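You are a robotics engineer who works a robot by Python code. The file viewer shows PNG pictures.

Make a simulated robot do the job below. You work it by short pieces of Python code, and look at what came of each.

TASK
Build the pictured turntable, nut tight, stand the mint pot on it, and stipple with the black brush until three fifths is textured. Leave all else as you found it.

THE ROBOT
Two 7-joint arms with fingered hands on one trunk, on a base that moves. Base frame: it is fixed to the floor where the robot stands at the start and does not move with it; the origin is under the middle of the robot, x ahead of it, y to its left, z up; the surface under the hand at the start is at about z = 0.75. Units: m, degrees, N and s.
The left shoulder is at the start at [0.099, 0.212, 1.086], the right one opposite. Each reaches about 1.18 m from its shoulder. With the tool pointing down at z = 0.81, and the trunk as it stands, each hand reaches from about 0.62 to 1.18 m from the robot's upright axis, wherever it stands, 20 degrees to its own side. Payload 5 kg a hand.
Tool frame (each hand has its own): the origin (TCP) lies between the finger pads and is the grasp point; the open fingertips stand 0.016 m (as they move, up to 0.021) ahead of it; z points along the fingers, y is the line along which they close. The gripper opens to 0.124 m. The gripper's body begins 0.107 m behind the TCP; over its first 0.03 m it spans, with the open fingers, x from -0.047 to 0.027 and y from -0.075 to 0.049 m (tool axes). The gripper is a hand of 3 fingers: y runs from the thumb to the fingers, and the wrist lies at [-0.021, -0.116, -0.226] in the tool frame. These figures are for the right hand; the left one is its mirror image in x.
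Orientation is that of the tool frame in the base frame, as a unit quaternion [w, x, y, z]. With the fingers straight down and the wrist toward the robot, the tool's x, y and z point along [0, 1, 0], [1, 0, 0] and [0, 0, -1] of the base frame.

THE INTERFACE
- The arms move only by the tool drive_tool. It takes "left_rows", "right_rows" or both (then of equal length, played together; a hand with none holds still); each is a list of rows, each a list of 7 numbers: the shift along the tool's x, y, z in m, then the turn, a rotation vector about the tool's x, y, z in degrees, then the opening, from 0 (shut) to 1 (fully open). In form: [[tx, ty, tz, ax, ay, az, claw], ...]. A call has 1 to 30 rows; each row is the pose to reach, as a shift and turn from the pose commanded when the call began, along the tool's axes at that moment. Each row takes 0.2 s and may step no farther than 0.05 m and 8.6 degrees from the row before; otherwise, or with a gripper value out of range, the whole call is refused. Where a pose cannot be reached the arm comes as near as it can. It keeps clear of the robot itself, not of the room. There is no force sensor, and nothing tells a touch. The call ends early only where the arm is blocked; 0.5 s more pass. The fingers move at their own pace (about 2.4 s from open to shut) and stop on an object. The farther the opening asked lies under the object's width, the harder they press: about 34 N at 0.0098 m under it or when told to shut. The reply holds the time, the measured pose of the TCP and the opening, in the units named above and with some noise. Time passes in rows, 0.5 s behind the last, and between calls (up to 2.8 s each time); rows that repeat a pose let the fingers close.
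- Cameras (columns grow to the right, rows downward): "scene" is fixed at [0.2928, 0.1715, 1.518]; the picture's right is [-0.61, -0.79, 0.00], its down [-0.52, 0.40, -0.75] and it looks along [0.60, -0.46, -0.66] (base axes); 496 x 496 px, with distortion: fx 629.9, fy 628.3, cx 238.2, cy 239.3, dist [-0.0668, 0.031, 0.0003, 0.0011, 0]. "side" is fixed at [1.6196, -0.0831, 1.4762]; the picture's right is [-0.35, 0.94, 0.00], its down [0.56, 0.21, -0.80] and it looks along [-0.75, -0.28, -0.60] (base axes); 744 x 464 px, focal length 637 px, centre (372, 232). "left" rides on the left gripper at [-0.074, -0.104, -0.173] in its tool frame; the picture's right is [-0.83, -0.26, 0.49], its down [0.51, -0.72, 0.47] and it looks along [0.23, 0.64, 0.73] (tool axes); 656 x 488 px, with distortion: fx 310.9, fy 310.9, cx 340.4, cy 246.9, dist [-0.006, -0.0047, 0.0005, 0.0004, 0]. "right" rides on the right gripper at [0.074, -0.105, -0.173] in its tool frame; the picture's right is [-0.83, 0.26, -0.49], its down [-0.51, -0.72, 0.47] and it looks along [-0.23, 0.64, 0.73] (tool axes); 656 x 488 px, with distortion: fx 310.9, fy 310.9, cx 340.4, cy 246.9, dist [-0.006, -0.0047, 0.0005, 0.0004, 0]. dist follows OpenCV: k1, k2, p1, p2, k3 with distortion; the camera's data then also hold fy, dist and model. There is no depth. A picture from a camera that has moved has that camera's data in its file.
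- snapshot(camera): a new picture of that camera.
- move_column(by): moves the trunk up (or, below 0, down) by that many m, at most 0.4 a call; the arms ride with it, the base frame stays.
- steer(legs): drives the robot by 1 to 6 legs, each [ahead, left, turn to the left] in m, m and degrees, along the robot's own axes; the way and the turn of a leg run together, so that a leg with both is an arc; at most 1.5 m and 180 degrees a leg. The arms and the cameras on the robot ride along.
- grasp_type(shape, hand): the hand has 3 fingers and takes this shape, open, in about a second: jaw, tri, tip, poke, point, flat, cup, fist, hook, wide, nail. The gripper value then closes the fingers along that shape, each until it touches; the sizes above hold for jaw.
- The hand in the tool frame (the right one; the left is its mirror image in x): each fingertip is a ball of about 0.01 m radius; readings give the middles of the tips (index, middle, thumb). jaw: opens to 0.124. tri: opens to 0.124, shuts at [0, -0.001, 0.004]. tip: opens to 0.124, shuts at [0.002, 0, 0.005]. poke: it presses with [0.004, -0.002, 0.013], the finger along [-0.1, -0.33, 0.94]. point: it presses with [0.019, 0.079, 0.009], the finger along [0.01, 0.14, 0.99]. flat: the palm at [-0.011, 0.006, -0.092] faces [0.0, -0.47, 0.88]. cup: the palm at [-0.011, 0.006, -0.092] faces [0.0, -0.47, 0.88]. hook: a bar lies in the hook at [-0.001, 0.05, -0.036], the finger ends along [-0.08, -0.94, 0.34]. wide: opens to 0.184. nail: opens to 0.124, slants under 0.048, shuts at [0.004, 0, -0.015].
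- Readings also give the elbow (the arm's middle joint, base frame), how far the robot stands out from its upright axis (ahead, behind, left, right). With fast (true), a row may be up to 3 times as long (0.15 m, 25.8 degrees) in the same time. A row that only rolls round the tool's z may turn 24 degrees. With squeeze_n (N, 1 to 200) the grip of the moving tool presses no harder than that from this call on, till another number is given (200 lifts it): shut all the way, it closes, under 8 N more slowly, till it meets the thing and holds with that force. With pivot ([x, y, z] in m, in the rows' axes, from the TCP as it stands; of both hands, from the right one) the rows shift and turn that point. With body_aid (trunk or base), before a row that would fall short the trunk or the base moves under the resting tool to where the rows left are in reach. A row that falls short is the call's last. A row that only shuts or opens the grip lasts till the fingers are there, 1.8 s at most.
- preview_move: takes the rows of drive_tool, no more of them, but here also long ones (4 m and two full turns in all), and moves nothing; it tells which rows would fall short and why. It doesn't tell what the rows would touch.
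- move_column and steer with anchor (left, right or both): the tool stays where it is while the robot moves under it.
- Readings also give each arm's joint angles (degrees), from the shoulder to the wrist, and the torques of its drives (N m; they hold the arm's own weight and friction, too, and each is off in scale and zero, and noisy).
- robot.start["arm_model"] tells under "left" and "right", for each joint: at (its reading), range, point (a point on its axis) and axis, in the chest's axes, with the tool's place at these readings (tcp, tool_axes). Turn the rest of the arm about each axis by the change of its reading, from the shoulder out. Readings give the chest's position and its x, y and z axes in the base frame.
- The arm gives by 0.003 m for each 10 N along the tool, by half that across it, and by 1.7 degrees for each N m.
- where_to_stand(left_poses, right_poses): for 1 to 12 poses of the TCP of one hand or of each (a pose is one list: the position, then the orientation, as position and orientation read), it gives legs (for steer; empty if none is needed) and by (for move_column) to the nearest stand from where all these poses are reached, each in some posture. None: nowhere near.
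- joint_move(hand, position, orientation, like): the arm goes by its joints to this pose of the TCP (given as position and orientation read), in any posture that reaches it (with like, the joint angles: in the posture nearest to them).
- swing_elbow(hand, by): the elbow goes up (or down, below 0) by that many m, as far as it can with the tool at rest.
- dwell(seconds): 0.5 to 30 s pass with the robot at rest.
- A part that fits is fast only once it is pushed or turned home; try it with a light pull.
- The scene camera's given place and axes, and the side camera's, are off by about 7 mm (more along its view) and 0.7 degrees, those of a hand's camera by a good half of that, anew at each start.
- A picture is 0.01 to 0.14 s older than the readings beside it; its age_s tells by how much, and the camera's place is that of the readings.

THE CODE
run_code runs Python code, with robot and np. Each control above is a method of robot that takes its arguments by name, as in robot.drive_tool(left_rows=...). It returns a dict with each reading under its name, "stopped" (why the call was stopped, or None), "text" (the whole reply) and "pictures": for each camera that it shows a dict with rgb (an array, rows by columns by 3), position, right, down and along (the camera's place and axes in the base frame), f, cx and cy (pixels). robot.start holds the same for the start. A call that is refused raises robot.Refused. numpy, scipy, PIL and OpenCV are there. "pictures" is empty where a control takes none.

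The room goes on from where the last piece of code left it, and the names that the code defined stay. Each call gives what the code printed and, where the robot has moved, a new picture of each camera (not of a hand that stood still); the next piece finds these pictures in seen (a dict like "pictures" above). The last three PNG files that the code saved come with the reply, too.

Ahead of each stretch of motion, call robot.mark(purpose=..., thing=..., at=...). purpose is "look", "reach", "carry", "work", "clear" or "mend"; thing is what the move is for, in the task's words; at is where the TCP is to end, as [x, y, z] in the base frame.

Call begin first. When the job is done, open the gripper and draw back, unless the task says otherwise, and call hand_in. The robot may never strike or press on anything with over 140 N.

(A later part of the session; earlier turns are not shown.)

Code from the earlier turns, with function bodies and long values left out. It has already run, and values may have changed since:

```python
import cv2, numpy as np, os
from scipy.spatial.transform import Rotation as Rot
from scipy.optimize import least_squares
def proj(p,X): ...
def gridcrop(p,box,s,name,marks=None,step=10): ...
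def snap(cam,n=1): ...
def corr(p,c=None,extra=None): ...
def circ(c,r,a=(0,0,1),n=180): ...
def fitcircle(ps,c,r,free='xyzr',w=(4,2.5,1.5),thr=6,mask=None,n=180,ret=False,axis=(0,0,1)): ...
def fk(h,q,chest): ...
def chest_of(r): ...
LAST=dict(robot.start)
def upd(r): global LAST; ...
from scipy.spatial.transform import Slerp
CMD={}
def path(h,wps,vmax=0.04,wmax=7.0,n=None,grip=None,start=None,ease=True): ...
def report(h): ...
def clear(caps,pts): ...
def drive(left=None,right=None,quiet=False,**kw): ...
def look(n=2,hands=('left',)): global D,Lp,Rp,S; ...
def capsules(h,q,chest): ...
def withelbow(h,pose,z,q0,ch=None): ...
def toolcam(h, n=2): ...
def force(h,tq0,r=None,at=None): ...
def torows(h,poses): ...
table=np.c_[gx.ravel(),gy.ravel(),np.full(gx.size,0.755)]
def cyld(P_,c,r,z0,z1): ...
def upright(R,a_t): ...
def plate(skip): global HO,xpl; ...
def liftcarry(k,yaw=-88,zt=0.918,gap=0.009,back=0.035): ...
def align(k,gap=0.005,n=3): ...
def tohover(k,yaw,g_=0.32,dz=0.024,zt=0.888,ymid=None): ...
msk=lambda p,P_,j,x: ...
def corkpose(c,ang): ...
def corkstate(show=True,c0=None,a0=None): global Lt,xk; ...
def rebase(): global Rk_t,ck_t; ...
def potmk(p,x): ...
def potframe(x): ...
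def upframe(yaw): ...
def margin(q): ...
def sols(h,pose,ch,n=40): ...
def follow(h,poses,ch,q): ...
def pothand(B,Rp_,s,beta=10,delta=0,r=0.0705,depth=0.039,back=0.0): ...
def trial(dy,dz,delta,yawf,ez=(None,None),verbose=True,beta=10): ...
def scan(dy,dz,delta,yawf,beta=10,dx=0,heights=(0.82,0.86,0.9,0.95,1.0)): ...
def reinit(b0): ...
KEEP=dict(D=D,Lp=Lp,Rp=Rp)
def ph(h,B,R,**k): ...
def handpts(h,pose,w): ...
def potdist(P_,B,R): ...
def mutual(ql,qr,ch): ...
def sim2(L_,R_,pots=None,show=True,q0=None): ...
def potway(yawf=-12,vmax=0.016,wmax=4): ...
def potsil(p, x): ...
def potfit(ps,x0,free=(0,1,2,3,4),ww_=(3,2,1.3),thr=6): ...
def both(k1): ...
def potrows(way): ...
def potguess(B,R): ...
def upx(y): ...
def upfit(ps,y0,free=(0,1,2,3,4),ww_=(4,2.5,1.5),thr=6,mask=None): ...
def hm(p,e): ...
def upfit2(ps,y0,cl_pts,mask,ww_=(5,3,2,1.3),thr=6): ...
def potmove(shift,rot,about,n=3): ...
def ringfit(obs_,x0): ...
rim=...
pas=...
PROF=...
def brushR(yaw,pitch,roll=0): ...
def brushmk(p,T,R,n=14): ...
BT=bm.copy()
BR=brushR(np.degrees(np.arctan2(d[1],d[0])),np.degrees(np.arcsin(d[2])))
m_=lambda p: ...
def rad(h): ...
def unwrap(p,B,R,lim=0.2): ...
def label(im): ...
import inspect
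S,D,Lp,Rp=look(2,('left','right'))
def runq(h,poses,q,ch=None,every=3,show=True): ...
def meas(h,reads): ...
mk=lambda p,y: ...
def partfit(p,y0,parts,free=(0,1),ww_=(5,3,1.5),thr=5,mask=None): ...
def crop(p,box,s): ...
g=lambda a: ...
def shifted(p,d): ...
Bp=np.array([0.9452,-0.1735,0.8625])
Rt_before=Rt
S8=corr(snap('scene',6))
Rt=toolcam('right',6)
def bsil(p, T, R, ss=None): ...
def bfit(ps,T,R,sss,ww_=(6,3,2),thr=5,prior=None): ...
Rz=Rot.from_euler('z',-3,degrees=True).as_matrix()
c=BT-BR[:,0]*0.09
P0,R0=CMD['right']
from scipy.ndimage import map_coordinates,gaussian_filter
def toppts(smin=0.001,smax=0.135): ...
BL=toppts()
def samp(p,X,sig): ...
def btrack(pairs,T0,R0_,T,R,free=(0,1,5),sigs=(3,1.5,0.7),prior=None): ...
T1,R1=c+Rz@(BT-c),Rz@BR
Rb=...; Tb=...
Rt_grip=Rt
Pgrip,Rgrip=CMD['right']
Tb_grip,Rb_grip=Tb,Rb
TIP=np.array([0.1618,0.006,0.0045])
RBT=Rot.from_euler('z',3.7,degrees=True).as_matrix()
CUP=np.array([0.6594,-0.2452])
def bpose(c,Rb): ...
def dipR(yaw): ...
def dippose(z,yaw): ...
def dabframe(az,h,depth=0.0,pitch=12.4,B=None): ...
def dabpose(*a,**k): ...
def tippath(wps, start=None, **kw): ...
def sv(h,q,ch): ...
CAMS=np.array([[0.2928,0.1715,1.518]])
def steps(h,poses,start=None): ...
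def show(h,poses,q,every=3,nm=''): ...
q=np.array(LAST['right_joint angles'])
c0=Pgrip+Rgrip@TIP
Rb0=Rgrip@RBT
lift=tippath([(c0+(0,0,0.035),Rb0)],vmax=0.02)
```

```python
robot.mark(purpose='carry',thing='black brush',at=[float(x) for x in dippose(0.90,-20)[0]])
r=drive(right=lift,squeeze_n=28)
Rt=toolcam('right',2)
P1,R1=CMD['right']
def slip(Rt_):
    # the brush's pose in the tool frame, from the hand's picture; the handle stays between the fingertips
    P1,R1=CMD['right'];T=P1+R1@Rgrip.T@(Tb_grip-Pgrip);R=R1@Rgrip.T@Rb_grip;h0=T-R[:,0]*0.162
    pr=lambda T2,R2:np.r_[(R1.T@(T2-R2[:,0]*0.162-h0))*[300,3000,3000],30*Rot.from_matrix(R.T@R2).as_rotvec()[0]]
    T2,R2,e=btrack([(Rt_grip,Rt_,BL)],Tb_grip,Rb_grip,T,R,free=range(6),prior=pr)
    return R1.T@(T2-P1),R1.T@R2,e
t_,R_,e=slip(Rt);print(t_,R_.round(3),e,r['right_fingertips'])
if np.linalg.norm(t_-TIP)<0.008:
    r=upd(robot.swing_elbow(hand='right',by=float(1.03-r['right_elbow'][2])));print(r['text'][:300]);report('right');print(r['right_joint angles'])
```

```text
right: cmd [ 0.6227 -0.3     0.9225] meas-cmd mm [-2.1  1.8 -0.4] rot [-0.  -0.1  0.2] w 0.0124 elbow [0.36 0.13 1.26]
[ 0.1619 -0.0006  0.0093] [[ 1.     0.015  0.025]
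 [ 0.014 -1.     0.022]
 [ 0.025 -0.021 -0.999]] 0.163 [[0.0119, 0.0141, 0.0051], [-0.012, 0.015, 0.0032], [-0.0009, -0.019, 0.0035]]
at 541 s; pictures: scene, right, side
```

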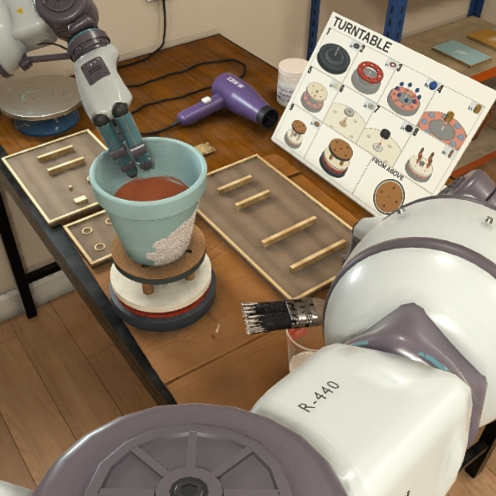

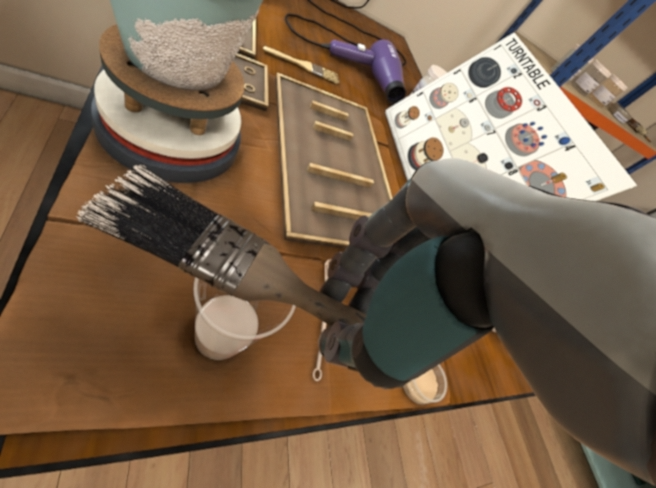

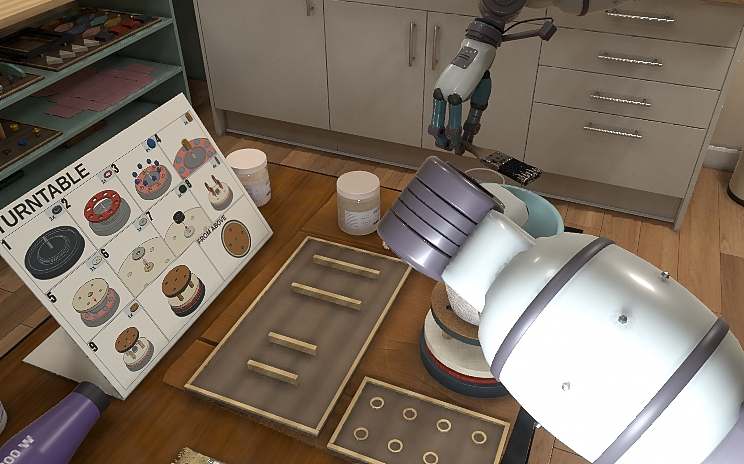

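```python
look(4,('right',));Rt=toolcam('right',4)
P1,R1=CMD['right'];t_,R_,e=slip(Rt);print(t_,e)
T2,R2=P1+R1@t_,R1@R_
gridcrop(D,(420,120,560,200),8,'a.png',brushmk(D,T2,R2),step=20)
gridcrop(S,(230,280,330,350),10,'b.png',brushmk(S,T2,R2),step=10)
KEEP['D_lift']=D;KEEP['S_lift']=S;KEEP['Rt_lift']=Rt
r=upd(robot.swing_elbow(hand='right',by=float(1.03-r['right_elbow'][2])));print(r['text'][:200]);report('right');print(r['right_joint angles'],r['right_fingertips'])
Rt=toolcam('right',4);print(slip(Rt))
```

```text
[ 0.1619 -0.0006  0.0093] 0.172
t: 544.0
left_position: [1.0124, -0.1895, 0.9721]
left_orientation: [-0.194, -0.598, 0.778, 0.001]
left_width: 0.0052
left_shape: tri
left_fingertips: [[-0.0114, 0.0067, 0.0039], [0.0117, 0.007, 0.003
right: cmd [ 0.6227 -0.3     0.9225] meas-cmd mm [-0.5  0.9 -0. ] rot [-0.1 -0.2  0.1] w 0.0121 elbow [0.47 0.16 1.03]
[75.6, 19.3, -18.8, 61.4, 59.6, -87.9, -50.2] [[0.0119, 0.0141, 0.0051], [-0.012, 0.015, 0.0032], [-0.0009, -0.019, 0.0035]]
(array([0.162 , 0.0004, 0.0108]), array([[ 0.9992,  0.0195,  0.034 ],
       [ 0.0189, -0.9997,  0.018 ],
       [ 0.0343, -0.0173, -0.9993]]), np.float64(0.241))
at 544 s; pictures: scene, side, a.png, b.png
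```

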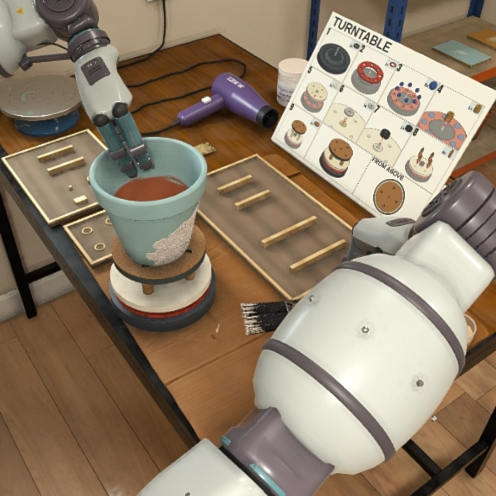

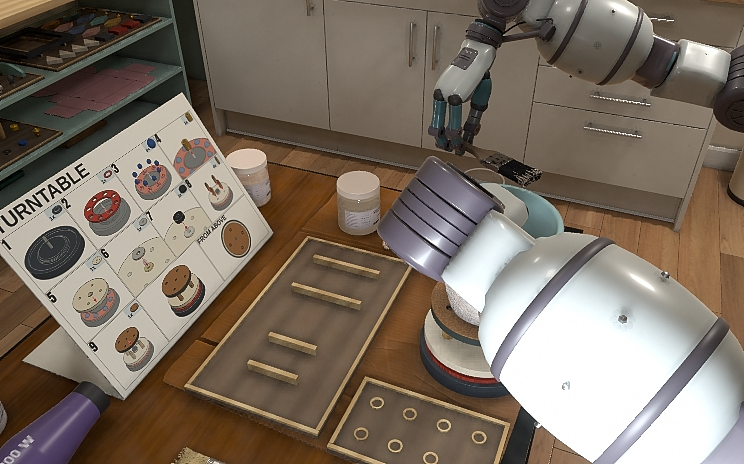

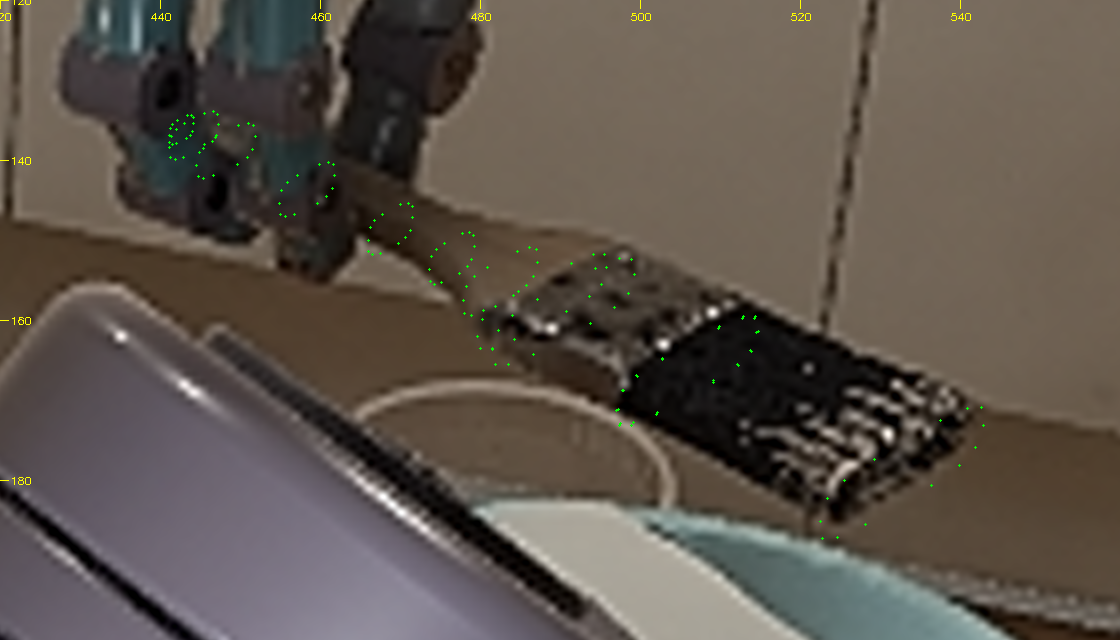

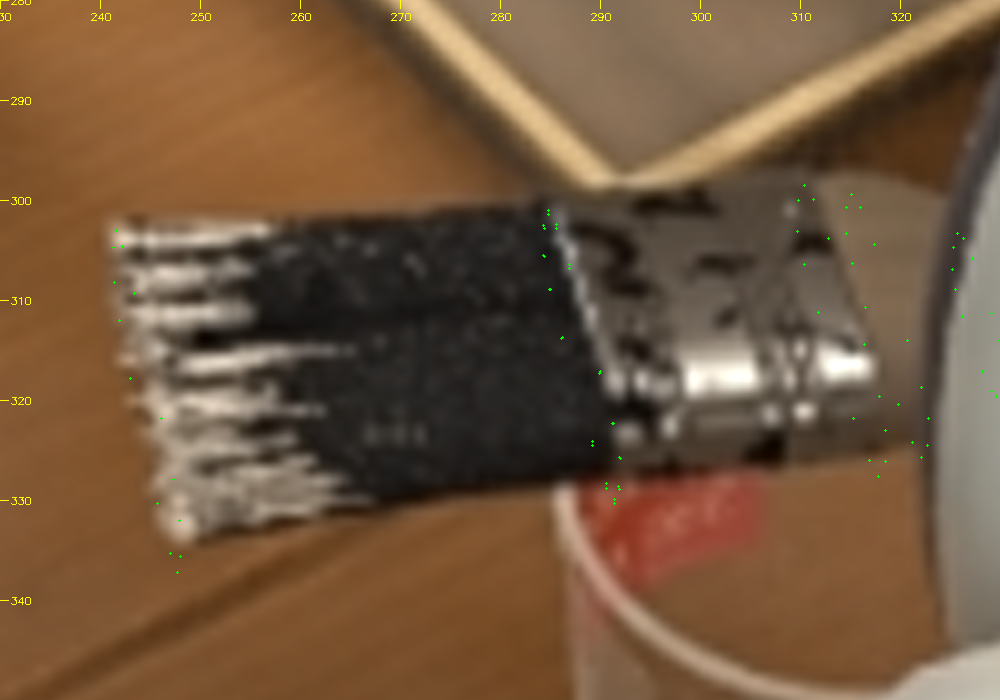

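```python
def setbrush(t,R):
    global TIP,RBT
    TIP=np.array(t);RBT=R@np.diag([1,-1,-1.])
t_,R_,e=slip(Rt);setbrush(t_-(0,0,0.001),R_)
DY=-20
w=tippath([(np.r_[CUP,0.897],dipR(DY))],wmax=7.2)
print(steps('right',w));Q=show('right',w,np.array(LAST['right_joint angles']))
cupobs=np.vstack([circ(rim[:3],rim[3],n=40)])
def brushcloud(pose):
    P_,R_=pose[:2];T=P_+R_@TIP;Rb=R_@RBT;th=np.linspace(0,2*np.pi,16,endpoint=False);sq=lambda c:np.sign(c)*np.abs(c)**0.6;o=[]
    for s_ in np.arange(0,0.2,0.008):
        w_=np.interp(s_,PROF[:,0]+np.arange(len(PROF))*1e-7,PROF[:,1]);t=np.interp(s_,PROF[:,0]+np.arange(len(PROF))*1e-7,PROF[:,2])
        o.append(T+np.c_[np.full(16,-s_),w_*sq(np.cos(th)),t*sq(np.sin(th))]@Rb.T)
    return np.vstack(o)
print([round(float(np.linalg.norm(brushcloud(p)[:,None]-cupobs[None],axis=2).min()),3) for p in w])
print(robot.preview_move(right_rows=torows('right',w))['text'][:100])
r=drive(right=w)
print(r['right_joint angles'],r['right_fingertips'])
look(4,('right',));Rt=toolcam('right',4);print(slip(Rt))
```

```text
[0.018 6.654]
 n 15 sv min 0.132 dqmax 6 margin 28 cam 0.40 table 0.155 end [ 46.  28. -24. 114.   6. -36. -61.] [0.41 0.34 0.9 ]
    q5/q6 [(58, -86), (51, -79), (41, -69), (29, -58), (13, -43)]
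[0.037, 0.04, 0.041, 0.04, 0.036, 0.031, 0.027, 0.025, 0.024, 0.024, 0.024, 0.024, 0.024, 0.023, 0.022]
every row is in reach
right fingertips at the last pose, as now bent (base frame): [[0.674, -0.25, 1
right: cmd [ 0.6633 -0.242   1.0592] meas-cmd mm [-0.8  1.3 -0. ] rot [-0.2  0.  -0.1] w 0.012 elbow [0.41 0.34 0.89]
[45.2, 27.4, -23.5, 114.2, 7.0, -36.2, -62.7] [[0.0119, 0.0141, 0.0051], [-0.0122, 0.0145, 0.0043], [0.0011, -0.02, 0.003]]
(array([0.1619, 0.001 , 0.0067]), array([[ 0.9996,  0.0281,  0.007 ],
       [ 0.0277, -0.9984,  0.0483],
       [ 0.0084, -0.0481, -0.9988]]), np.float64(0.628))
at 548 s; pictures: scene, right, side
```

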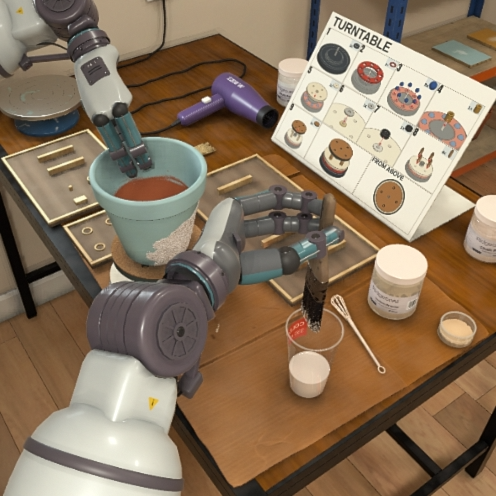

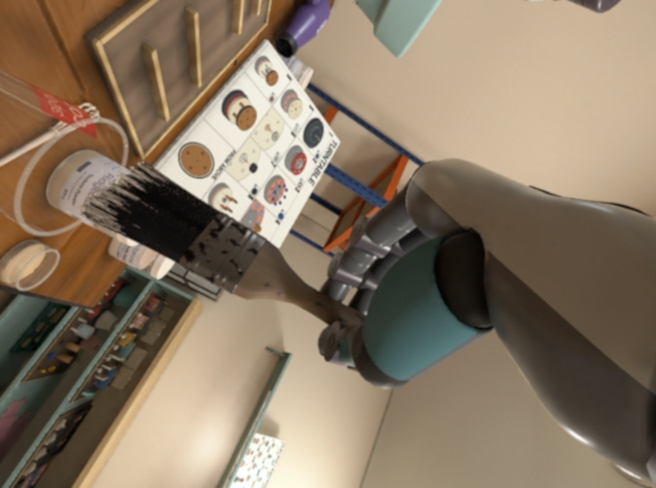

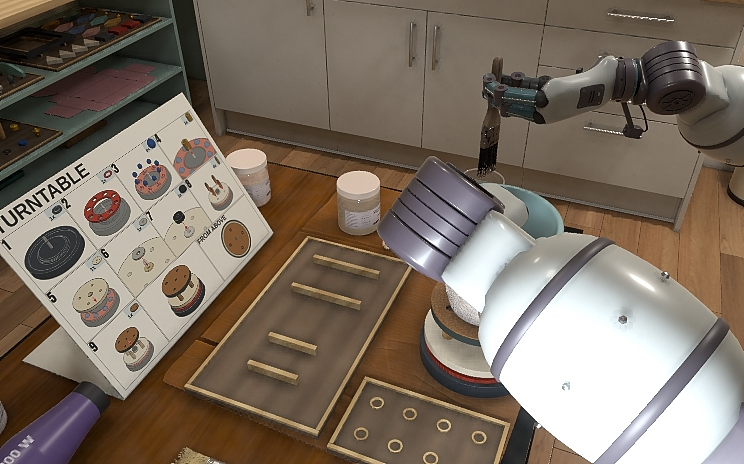

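```python
def brushnow():
    P1,R1=CMD['right'];return P1+R1@TIP,R1@RBT
def cupmk(p): return np.vstack([proj(p,circ(rim[:3],rim[3],n=50)),proj(p,circ(pas[:3],pas[3],n=50))])
def dipview():
    T,R=brushnow()
    gridcrop(S,(270,230,370,410),6,'a.png',np.vstack([brushmk(S,T,R),cupmk(S)]),step=20)
    gridcrop(D,(455,50,525,200),7,'b.png',np.vstack([brushmk(D,T,R),cupmk(D)]),step=20)
    gridcrop(Rt,(0,60,320,330),3.8,'c.png',np.vstack([brushmk(Rt,T,R),cupmk(Rt)]),step=20)
dipview()
```

```text
at 548 s; pictures: a.png, b.png, c.png
```

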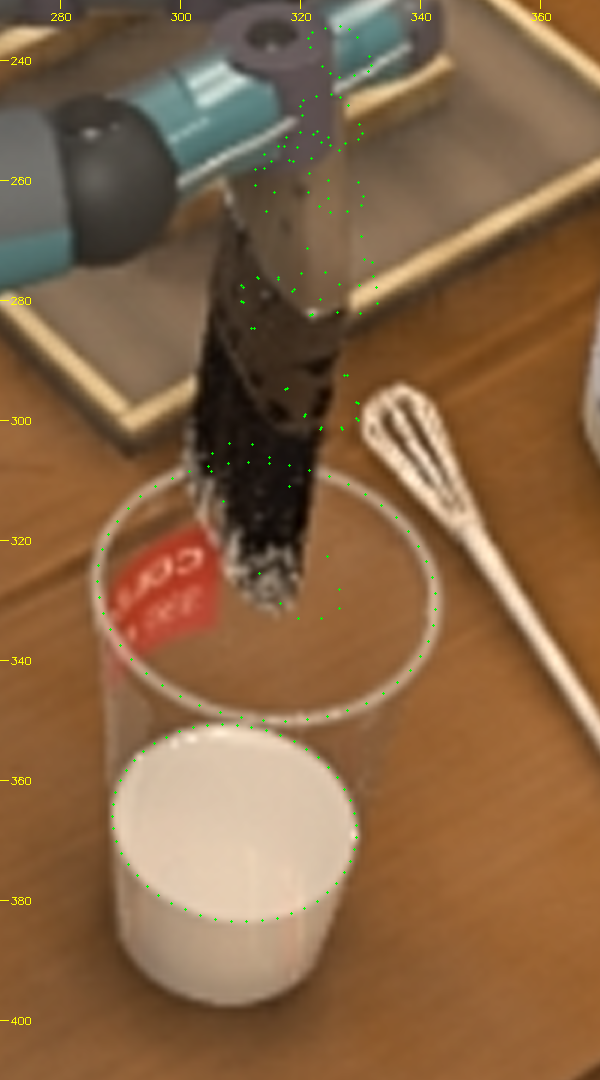

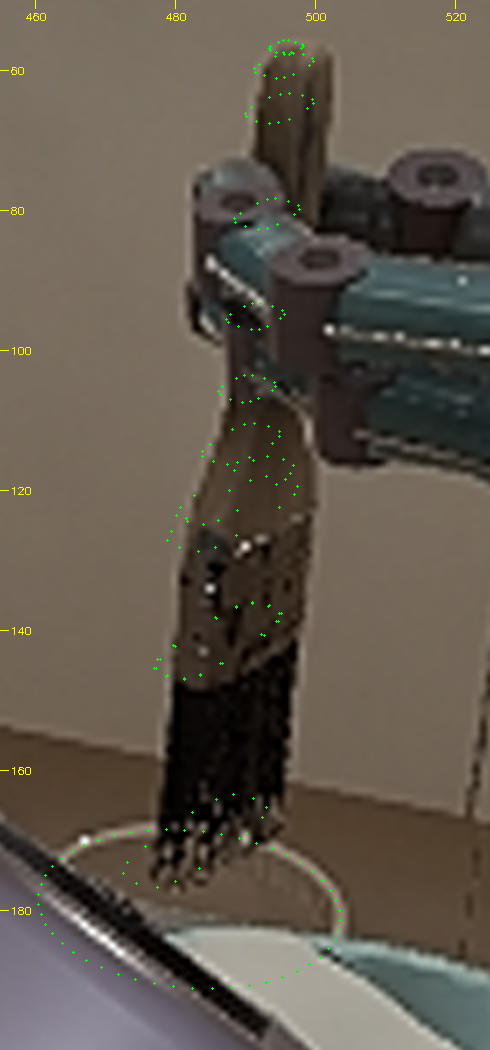

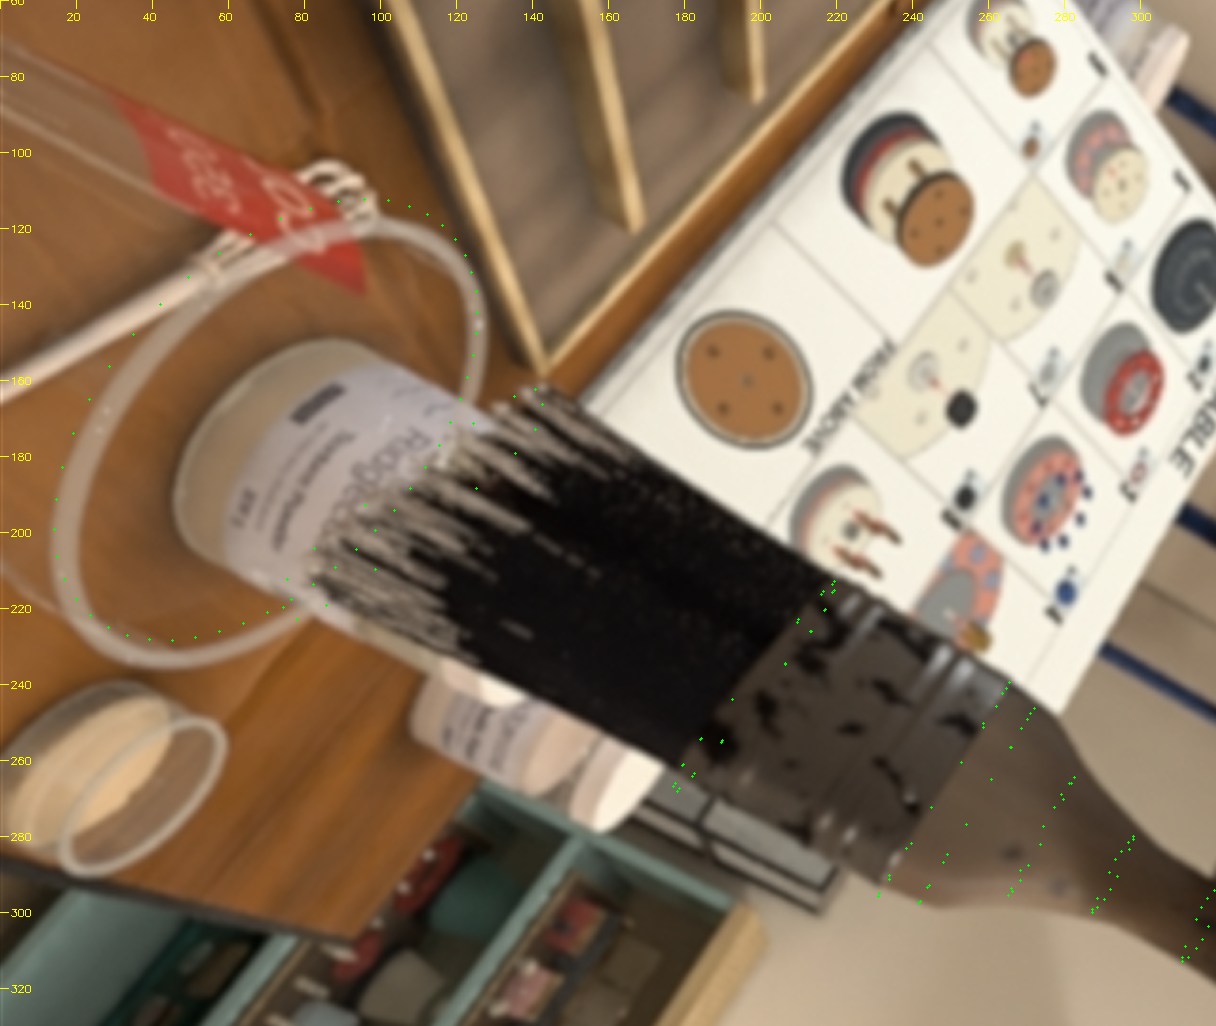

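```python
S8=corr(snap('scene',6));D8=corr(snap('side',6))
T,R=brushnow();T=T+np.array([0.002,0.005,0])
T_=T.copy();R_=R.copy()
pr=lambda T2,R2:np.r_[(T2[2]-T_[2])*1000]
Tn,Rn,info=bfit([S8,D8],T,R,[np.linspace(0.006,0.10,34),np.r_[np.linspace(0.01,0.125,36),np.linspace(0.178,0.197,8)]],ww_=(3,2,1.5),prior=pr)
print(Tn,Rn.round(3),info,'tip offset from cup',(Tn[:2]-CUP)*1000)
P1,R1=CMD['right'];print('tool',R1.T@(Tn-P1),(R1.T@Rn).round(3),'handle',R1.T@(Tn-Rn[:,0]*0.162-P1))
print('rim in hand cam',fitcircle([Rt],rim[:3]+(0,0,0),rim[3],'xyz',w=(8,5,3)))
gridcrop(S8,(280,230,350,350),9,'a.png',brushmk(S8,Tn,Rn,n=20),step=20)
gridcrop(D8,(455,50,525,200),7,'b.png',brushmk(D8,Tn,Rn,n=20),step=20)
gridcrop(Rt,(0,60,320,330),3.8,'c.png',np.vstack([brushmk(Rt,Tn,Rn),cupmk(Rt)]),step=20)
```

```text
Traceback (most recent call last):
  File "code273", line 6, in <module>
    Tn,Rn,info=bfit([S8,D8],T,R,[np.linspace(0.006,0.10,34),np.r_[np.linspace(0.01,0.125,36),np.linspace(0.178,0.197,8)]],ww_=(3,2,1.5),prior=pr)
               ~~~~^^^^^^^^^^^^^^^^^^^^^^^^^^^^^^^^^^^^^^^^^^^^^^^^^^^^^^^^^^^^^^^^^^^^^^^^^^^^^^^^^^^^^^^^^^^^^^^^^^^^^^^^^^^^^^^^^^^^^^^^^^^^^^
  File "code265", line 14, in bfit
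    Cs=[bsil(p,T,R,ss) for p,ss in zip(ps,sss)];E=[[edges(p,c,ww,thr) for c in C] for p,C in zip(ps,Cs)];Ls=[[(c-T)@R for c in C] for C in Cs]
                                                    ~~~~~^^^^^^^^^^^^
  File "code10", line 10, in edges
    v=np.mean([samp(img,uv[:,None,:]+d[None,:,None]*n[:,None,:]+k*t[:,None,:]) for k in(-0.7,0,0.7)],0)
               ~~~~^^^^^^^^^^^^^^^^^^^^^^^^^^^^^^^^^^^^^^^^^^^^^^^^^^^^^^^^^^^
TypeError: samp() missing 1 required positional argument: 'sig'
at 548 s; pictures: none, as the robot has not moved
```

```python
import linecache
src=None
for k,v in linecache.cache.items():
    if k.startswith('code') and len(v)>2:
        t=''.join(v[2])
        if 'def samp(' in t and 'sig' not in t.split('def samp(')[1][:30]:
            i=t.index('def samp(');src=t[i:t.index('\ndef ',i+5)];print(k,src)
bsamp=samp
exec(src)
exec(inspect.getsource(btrack).replace('samp(a,','bsamp(a,'))
import types
mine={'g','c','crop','mk','show','steps','sv','slip','lift','meas','pr','shifted','runq','w','Q','toppts','BL','TIP','y','A','T','R','e','t_','CUP','AX','SL','pre','Gp','Rg','Tg','tips','Pm','Rm','Rz','T1','R1','T2','R2','DY'}
for nm,f in list(globals().items()):
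    if isinstance(f,types.FunctionType) and f.__code__.co_filename.startswith('code') and int(f.__code__.co_filename[4:])<248:
        import dis
        def gl(co):
            s={i.argval for i in dis.get_instructions(co) if i.opname=='LOAD_GLOBAL'}
            for c_ in co.co_consts:
                if isinstance(c_,types.CodeType): s|=gl(c_)
            return s
        u=gl(f.__code__)&mine
        if u: print(nm,u)
```

```text
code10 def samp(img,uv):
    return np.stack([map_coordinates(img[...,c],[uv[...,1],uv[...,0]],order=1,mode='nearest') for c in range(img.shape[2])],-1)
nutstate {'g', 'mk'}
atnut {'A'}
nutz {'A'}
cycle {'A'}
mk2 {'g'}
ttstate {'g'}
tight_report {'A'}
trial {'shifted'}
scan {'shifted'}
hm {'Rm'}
at 548 s; pictures: none, as the robot has not moved
```

```python
T,R=brushnow();T=T+np.array([0.002,0.005,0])
T_=T.copy();R_=R.copy()
pr=lambda T2,R2:np.r_[(T2[2]-T_[2])*1000]
Tn,Rn,info=bfit([S8,D8],T,R,[np.linspace(0.006,0.10,34),np.r_[np.linspace(0.01,0.125,36),np.linspace(0.178,0.197,8)]],ww_=(3,2,1.5),prior=pr)
print(Tn,Rn.round(3),info,'tip offset from cup',(Tn[:2]-CUP)*1000)
P1,R1=CMD['right'];print('tool',R1.T@(Tn-P1),(R1.T@Rn).round(3),'handle',R1.T@(Tn-Rn[:,0]*0.162-P1))
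print('rim in hand cam',fitcircle([Rt],rim[:3]+(0,0,0),rim[3],'xyz',w=(8,5,3)))
gridcrop(S8,(280,230,350,350),9,'a.png',brushmk(S8,Tn,Rn,n=20),step=20)
gridcrop(D8,(455,50,525,200),7,'b.png',brushmk(D8,Tn,Rn,n=20),step=20)
gridcrop(Rt,(0,60,320,330),3.8,'c.png',np.vstack([brushmk(Rt,Tn,Rn),cupmk(Rt)]),step=20)
```

```text
[ 0.665  -0.2389  0.8982] [[ 0.036  0.929 -0.368]
 [ 0.018 -0.368 -0.929]
 [-0.999  0.027 -0.029]] (150, np.float64(0.39)) tip offset from cup [5.6455 6.3107]
tool [0.161  0.0036 0.002 ] [[ 0.999 -0.047 -0.004]
 [ 0.047  0.998 -0.045]
 [ 0.006  0.045  0.999]] handle [-0.0008 -0.004   0.001 ]
rim in hand cam (array([ 0.6559, -0.2404,  0.8825,  0.0375]), (157, 0.45))
at 548 s; pictures: a.png, b.png, c.png
```

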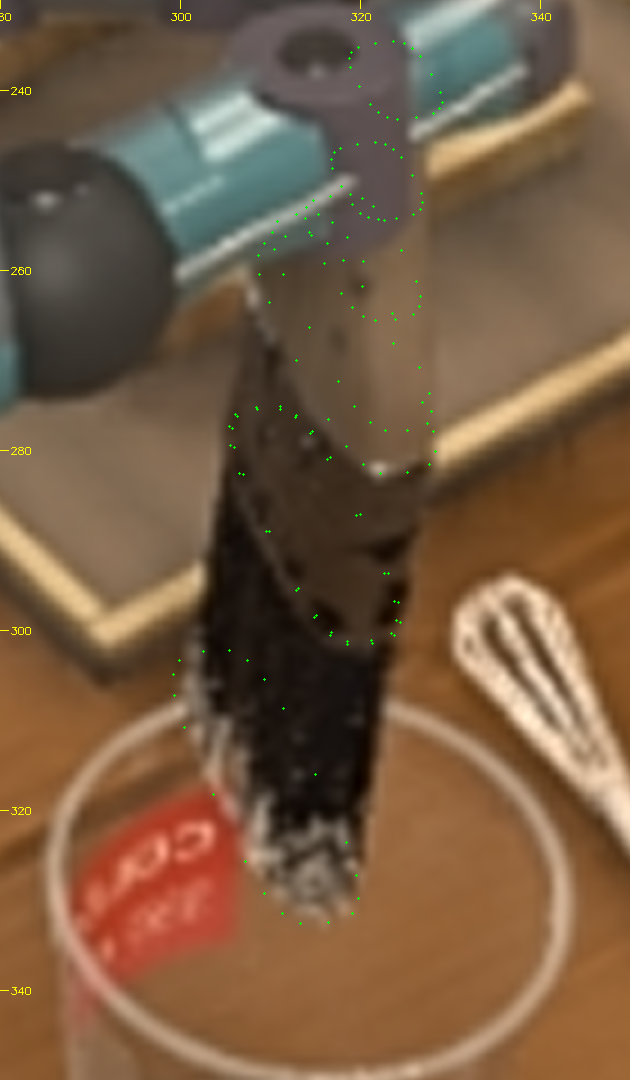

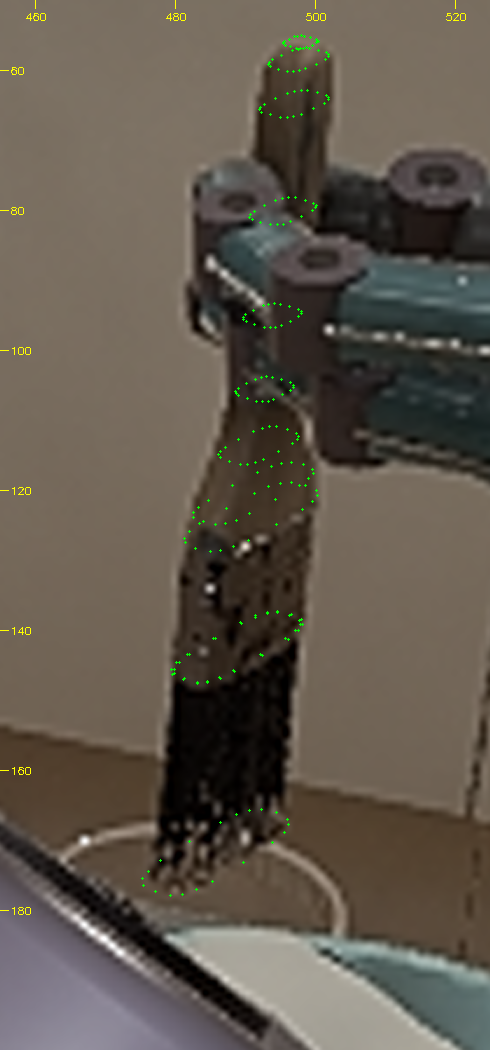

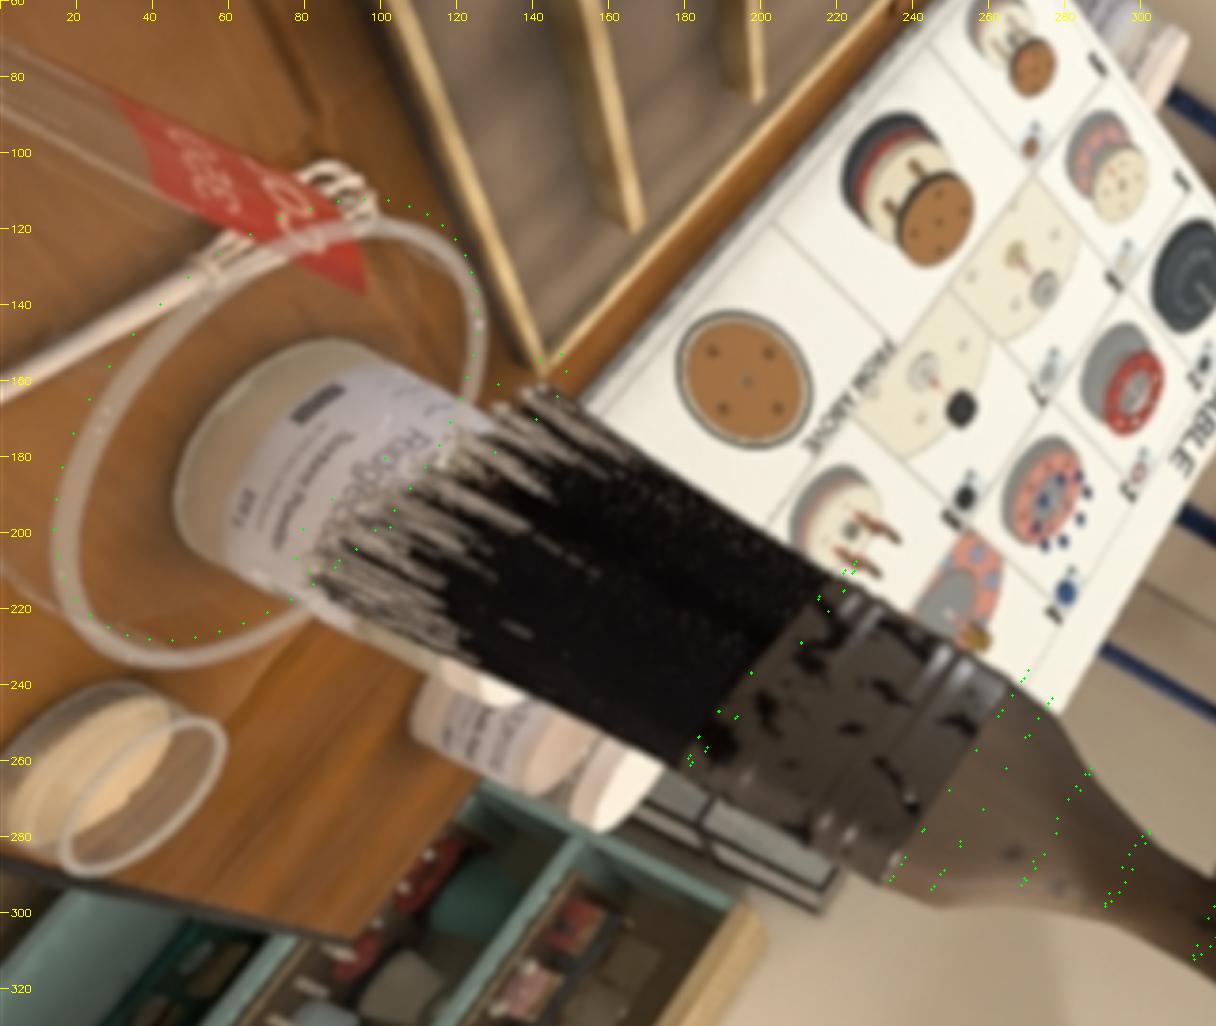

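```python
TIP=R1.T@(Tn-P1);RBT=R1.T@Rn
KEEP['Rt_dip0']=Rt
robot.mark(purpose='work',thing='black brush into the paste',at=[float(x) for x in dippose(0.779,DY)[0]])
w=tippath([(np.r_[CUP,0.875],dipR(DY)),(np.r_[CUP,0.805],dipR(DY))],vmax=0.022)
print(len(w));r=drive(right=w)
S8=corr(snap('scene',6));D8=corr(snap('side',4));Rt=toolcam('right',4)
T,R=brushnow()
gridcrop(S8,(275,290,355,410),9,'a.png',np.vstack([brushmk(S8,T,R,n=20),cupmk(S8)]),step=20)
gridcrop(Rt,(0,60,320,330),3.8,'c.png',np.vstack([brushmk(Rt,T,R),cupmk(Rt)]),step=20)
gridcrop(D8,(450,90,525,200),9,'b.png',np.vstack([brushmk(D8,T,R,n=20),cupmk(D8)]),step=20)
```

```text
7
right: cmd [ 0.6635 -0.2454  0.966 ] meas-cmd mm [-0.5  0.8 -1.7] rot [-0.2 -0.2  0.1] w 0.0122 elbow [0.42 0.38 0.88]
at 549 s; pictures: scene, right, side, a.png, c.png, b.png
```

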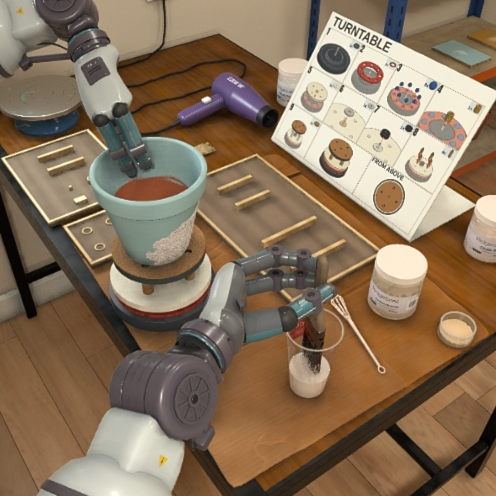

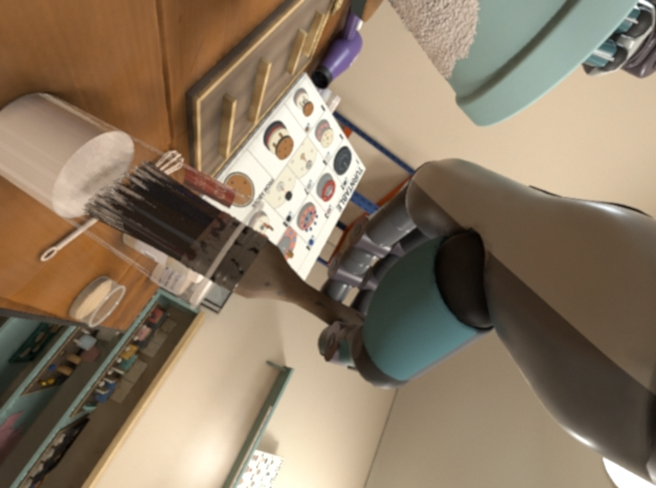

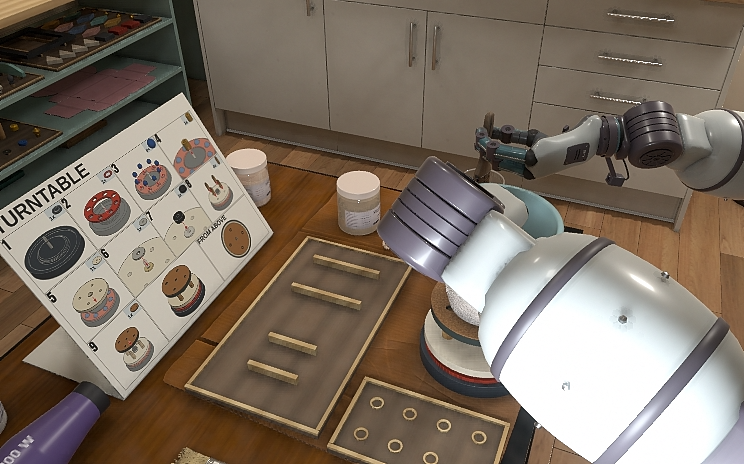

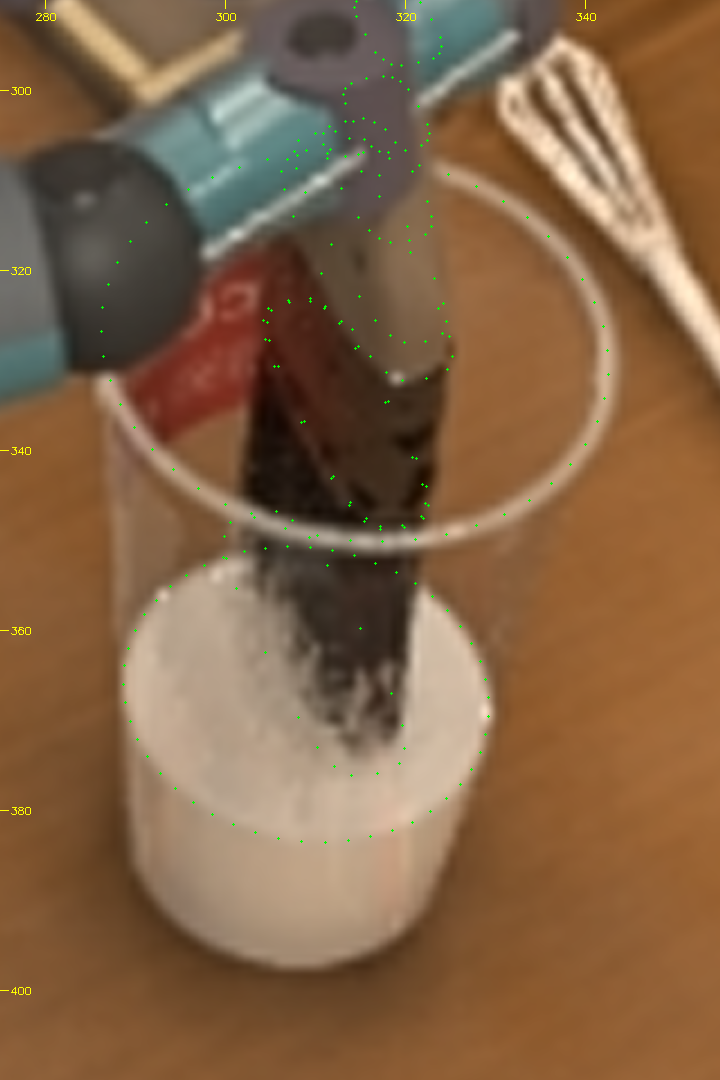

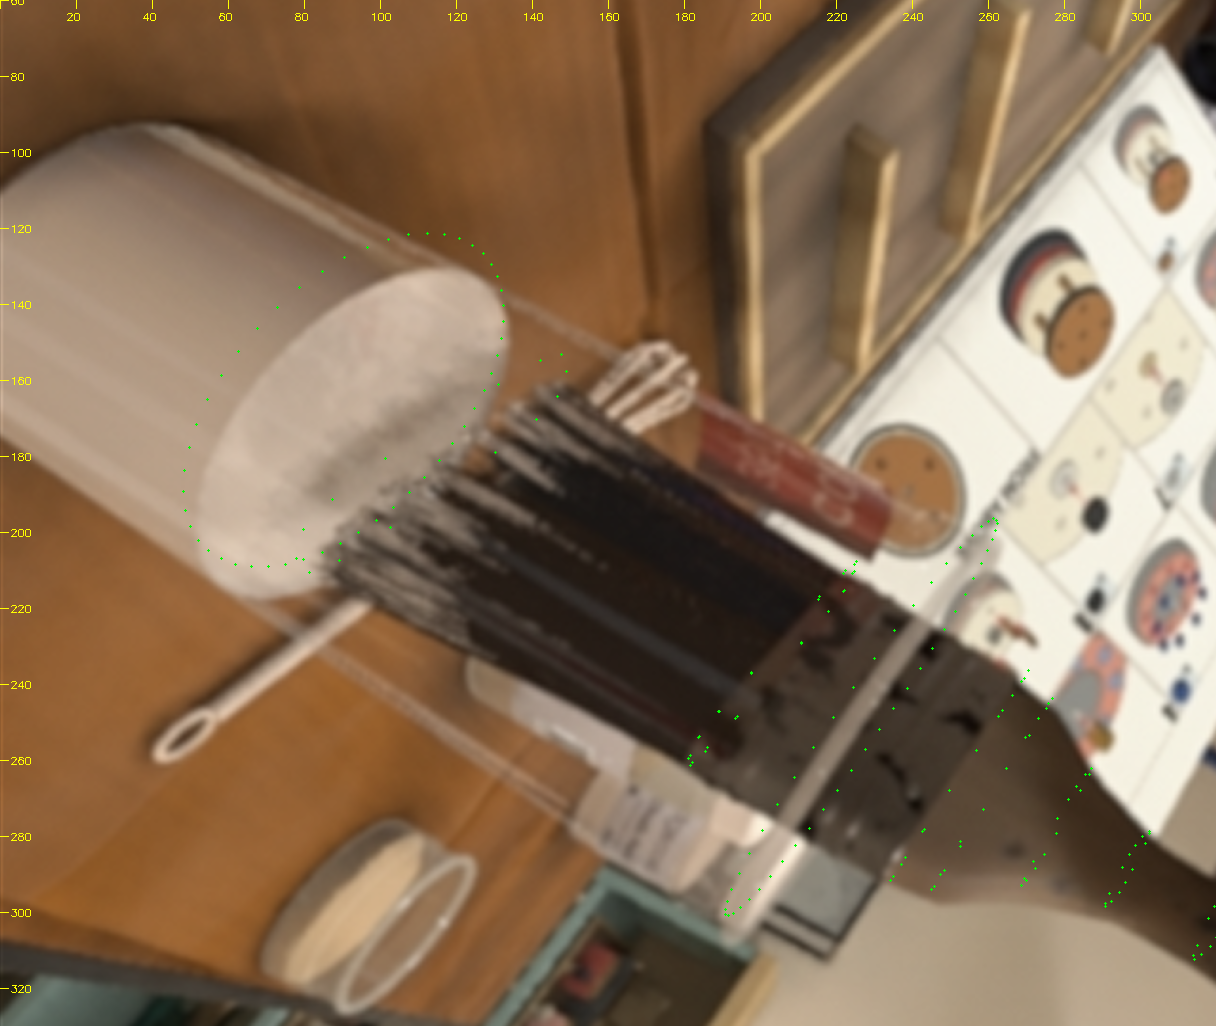

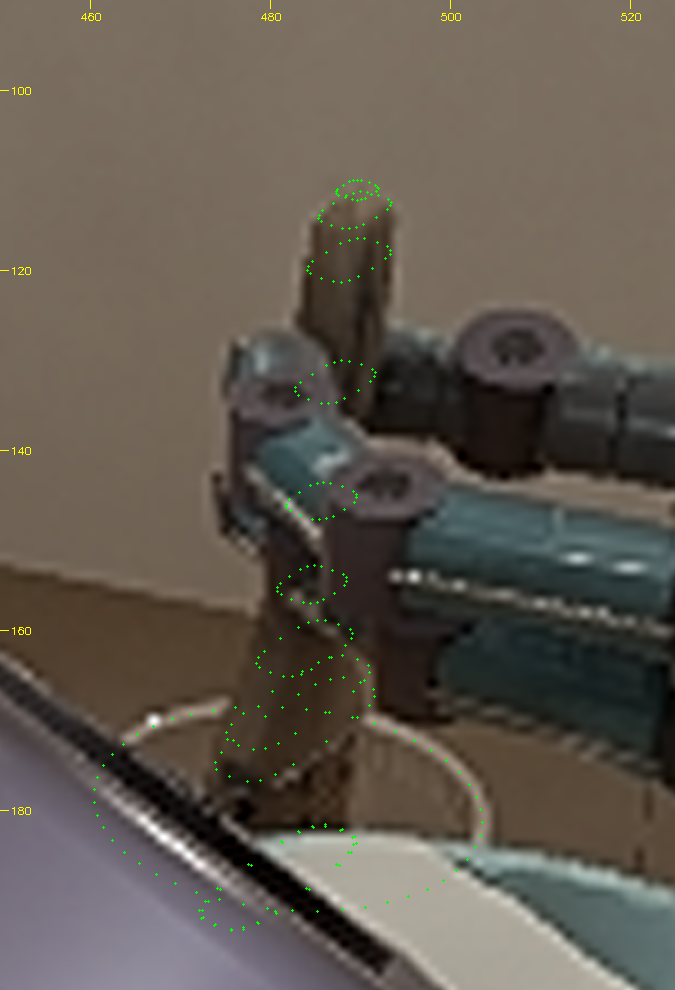

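```python
KEEP['Rt_dry']=Rt
tq0=np.array(LAST['right_joint torques'])
w=tippath([(np.r_[CUP-(0.0004,0),0.779],dipR(DY))],vmax=0.015)
print(len(w));r=drive(right=w);print(force('right',tq0))
S8=corr(snap('scene',4));Rt=toolcam('right',4)
T,R=brushnow()
gridcrop(S8,(275,290,355,410),7,'a.png',np.vstack([cupmk(S8)]),step=20)
gridcrop(Rt,(0,60,320,330),3.8,'c.png',None,step=20)
```

```text
4
right: cmd [ 0.6631 -0.2454  0.94  ] meas-cmd mm [-1.9 -0.1 -0.3] rot [ 0.1 -0.2 -0. ] w 0.0122 elbow [0.42 0.39 0.87]
[ 0.5223 -1.0133  0.0199]
at 551 s; pictures: scene, right, side, a.png, c.png
```

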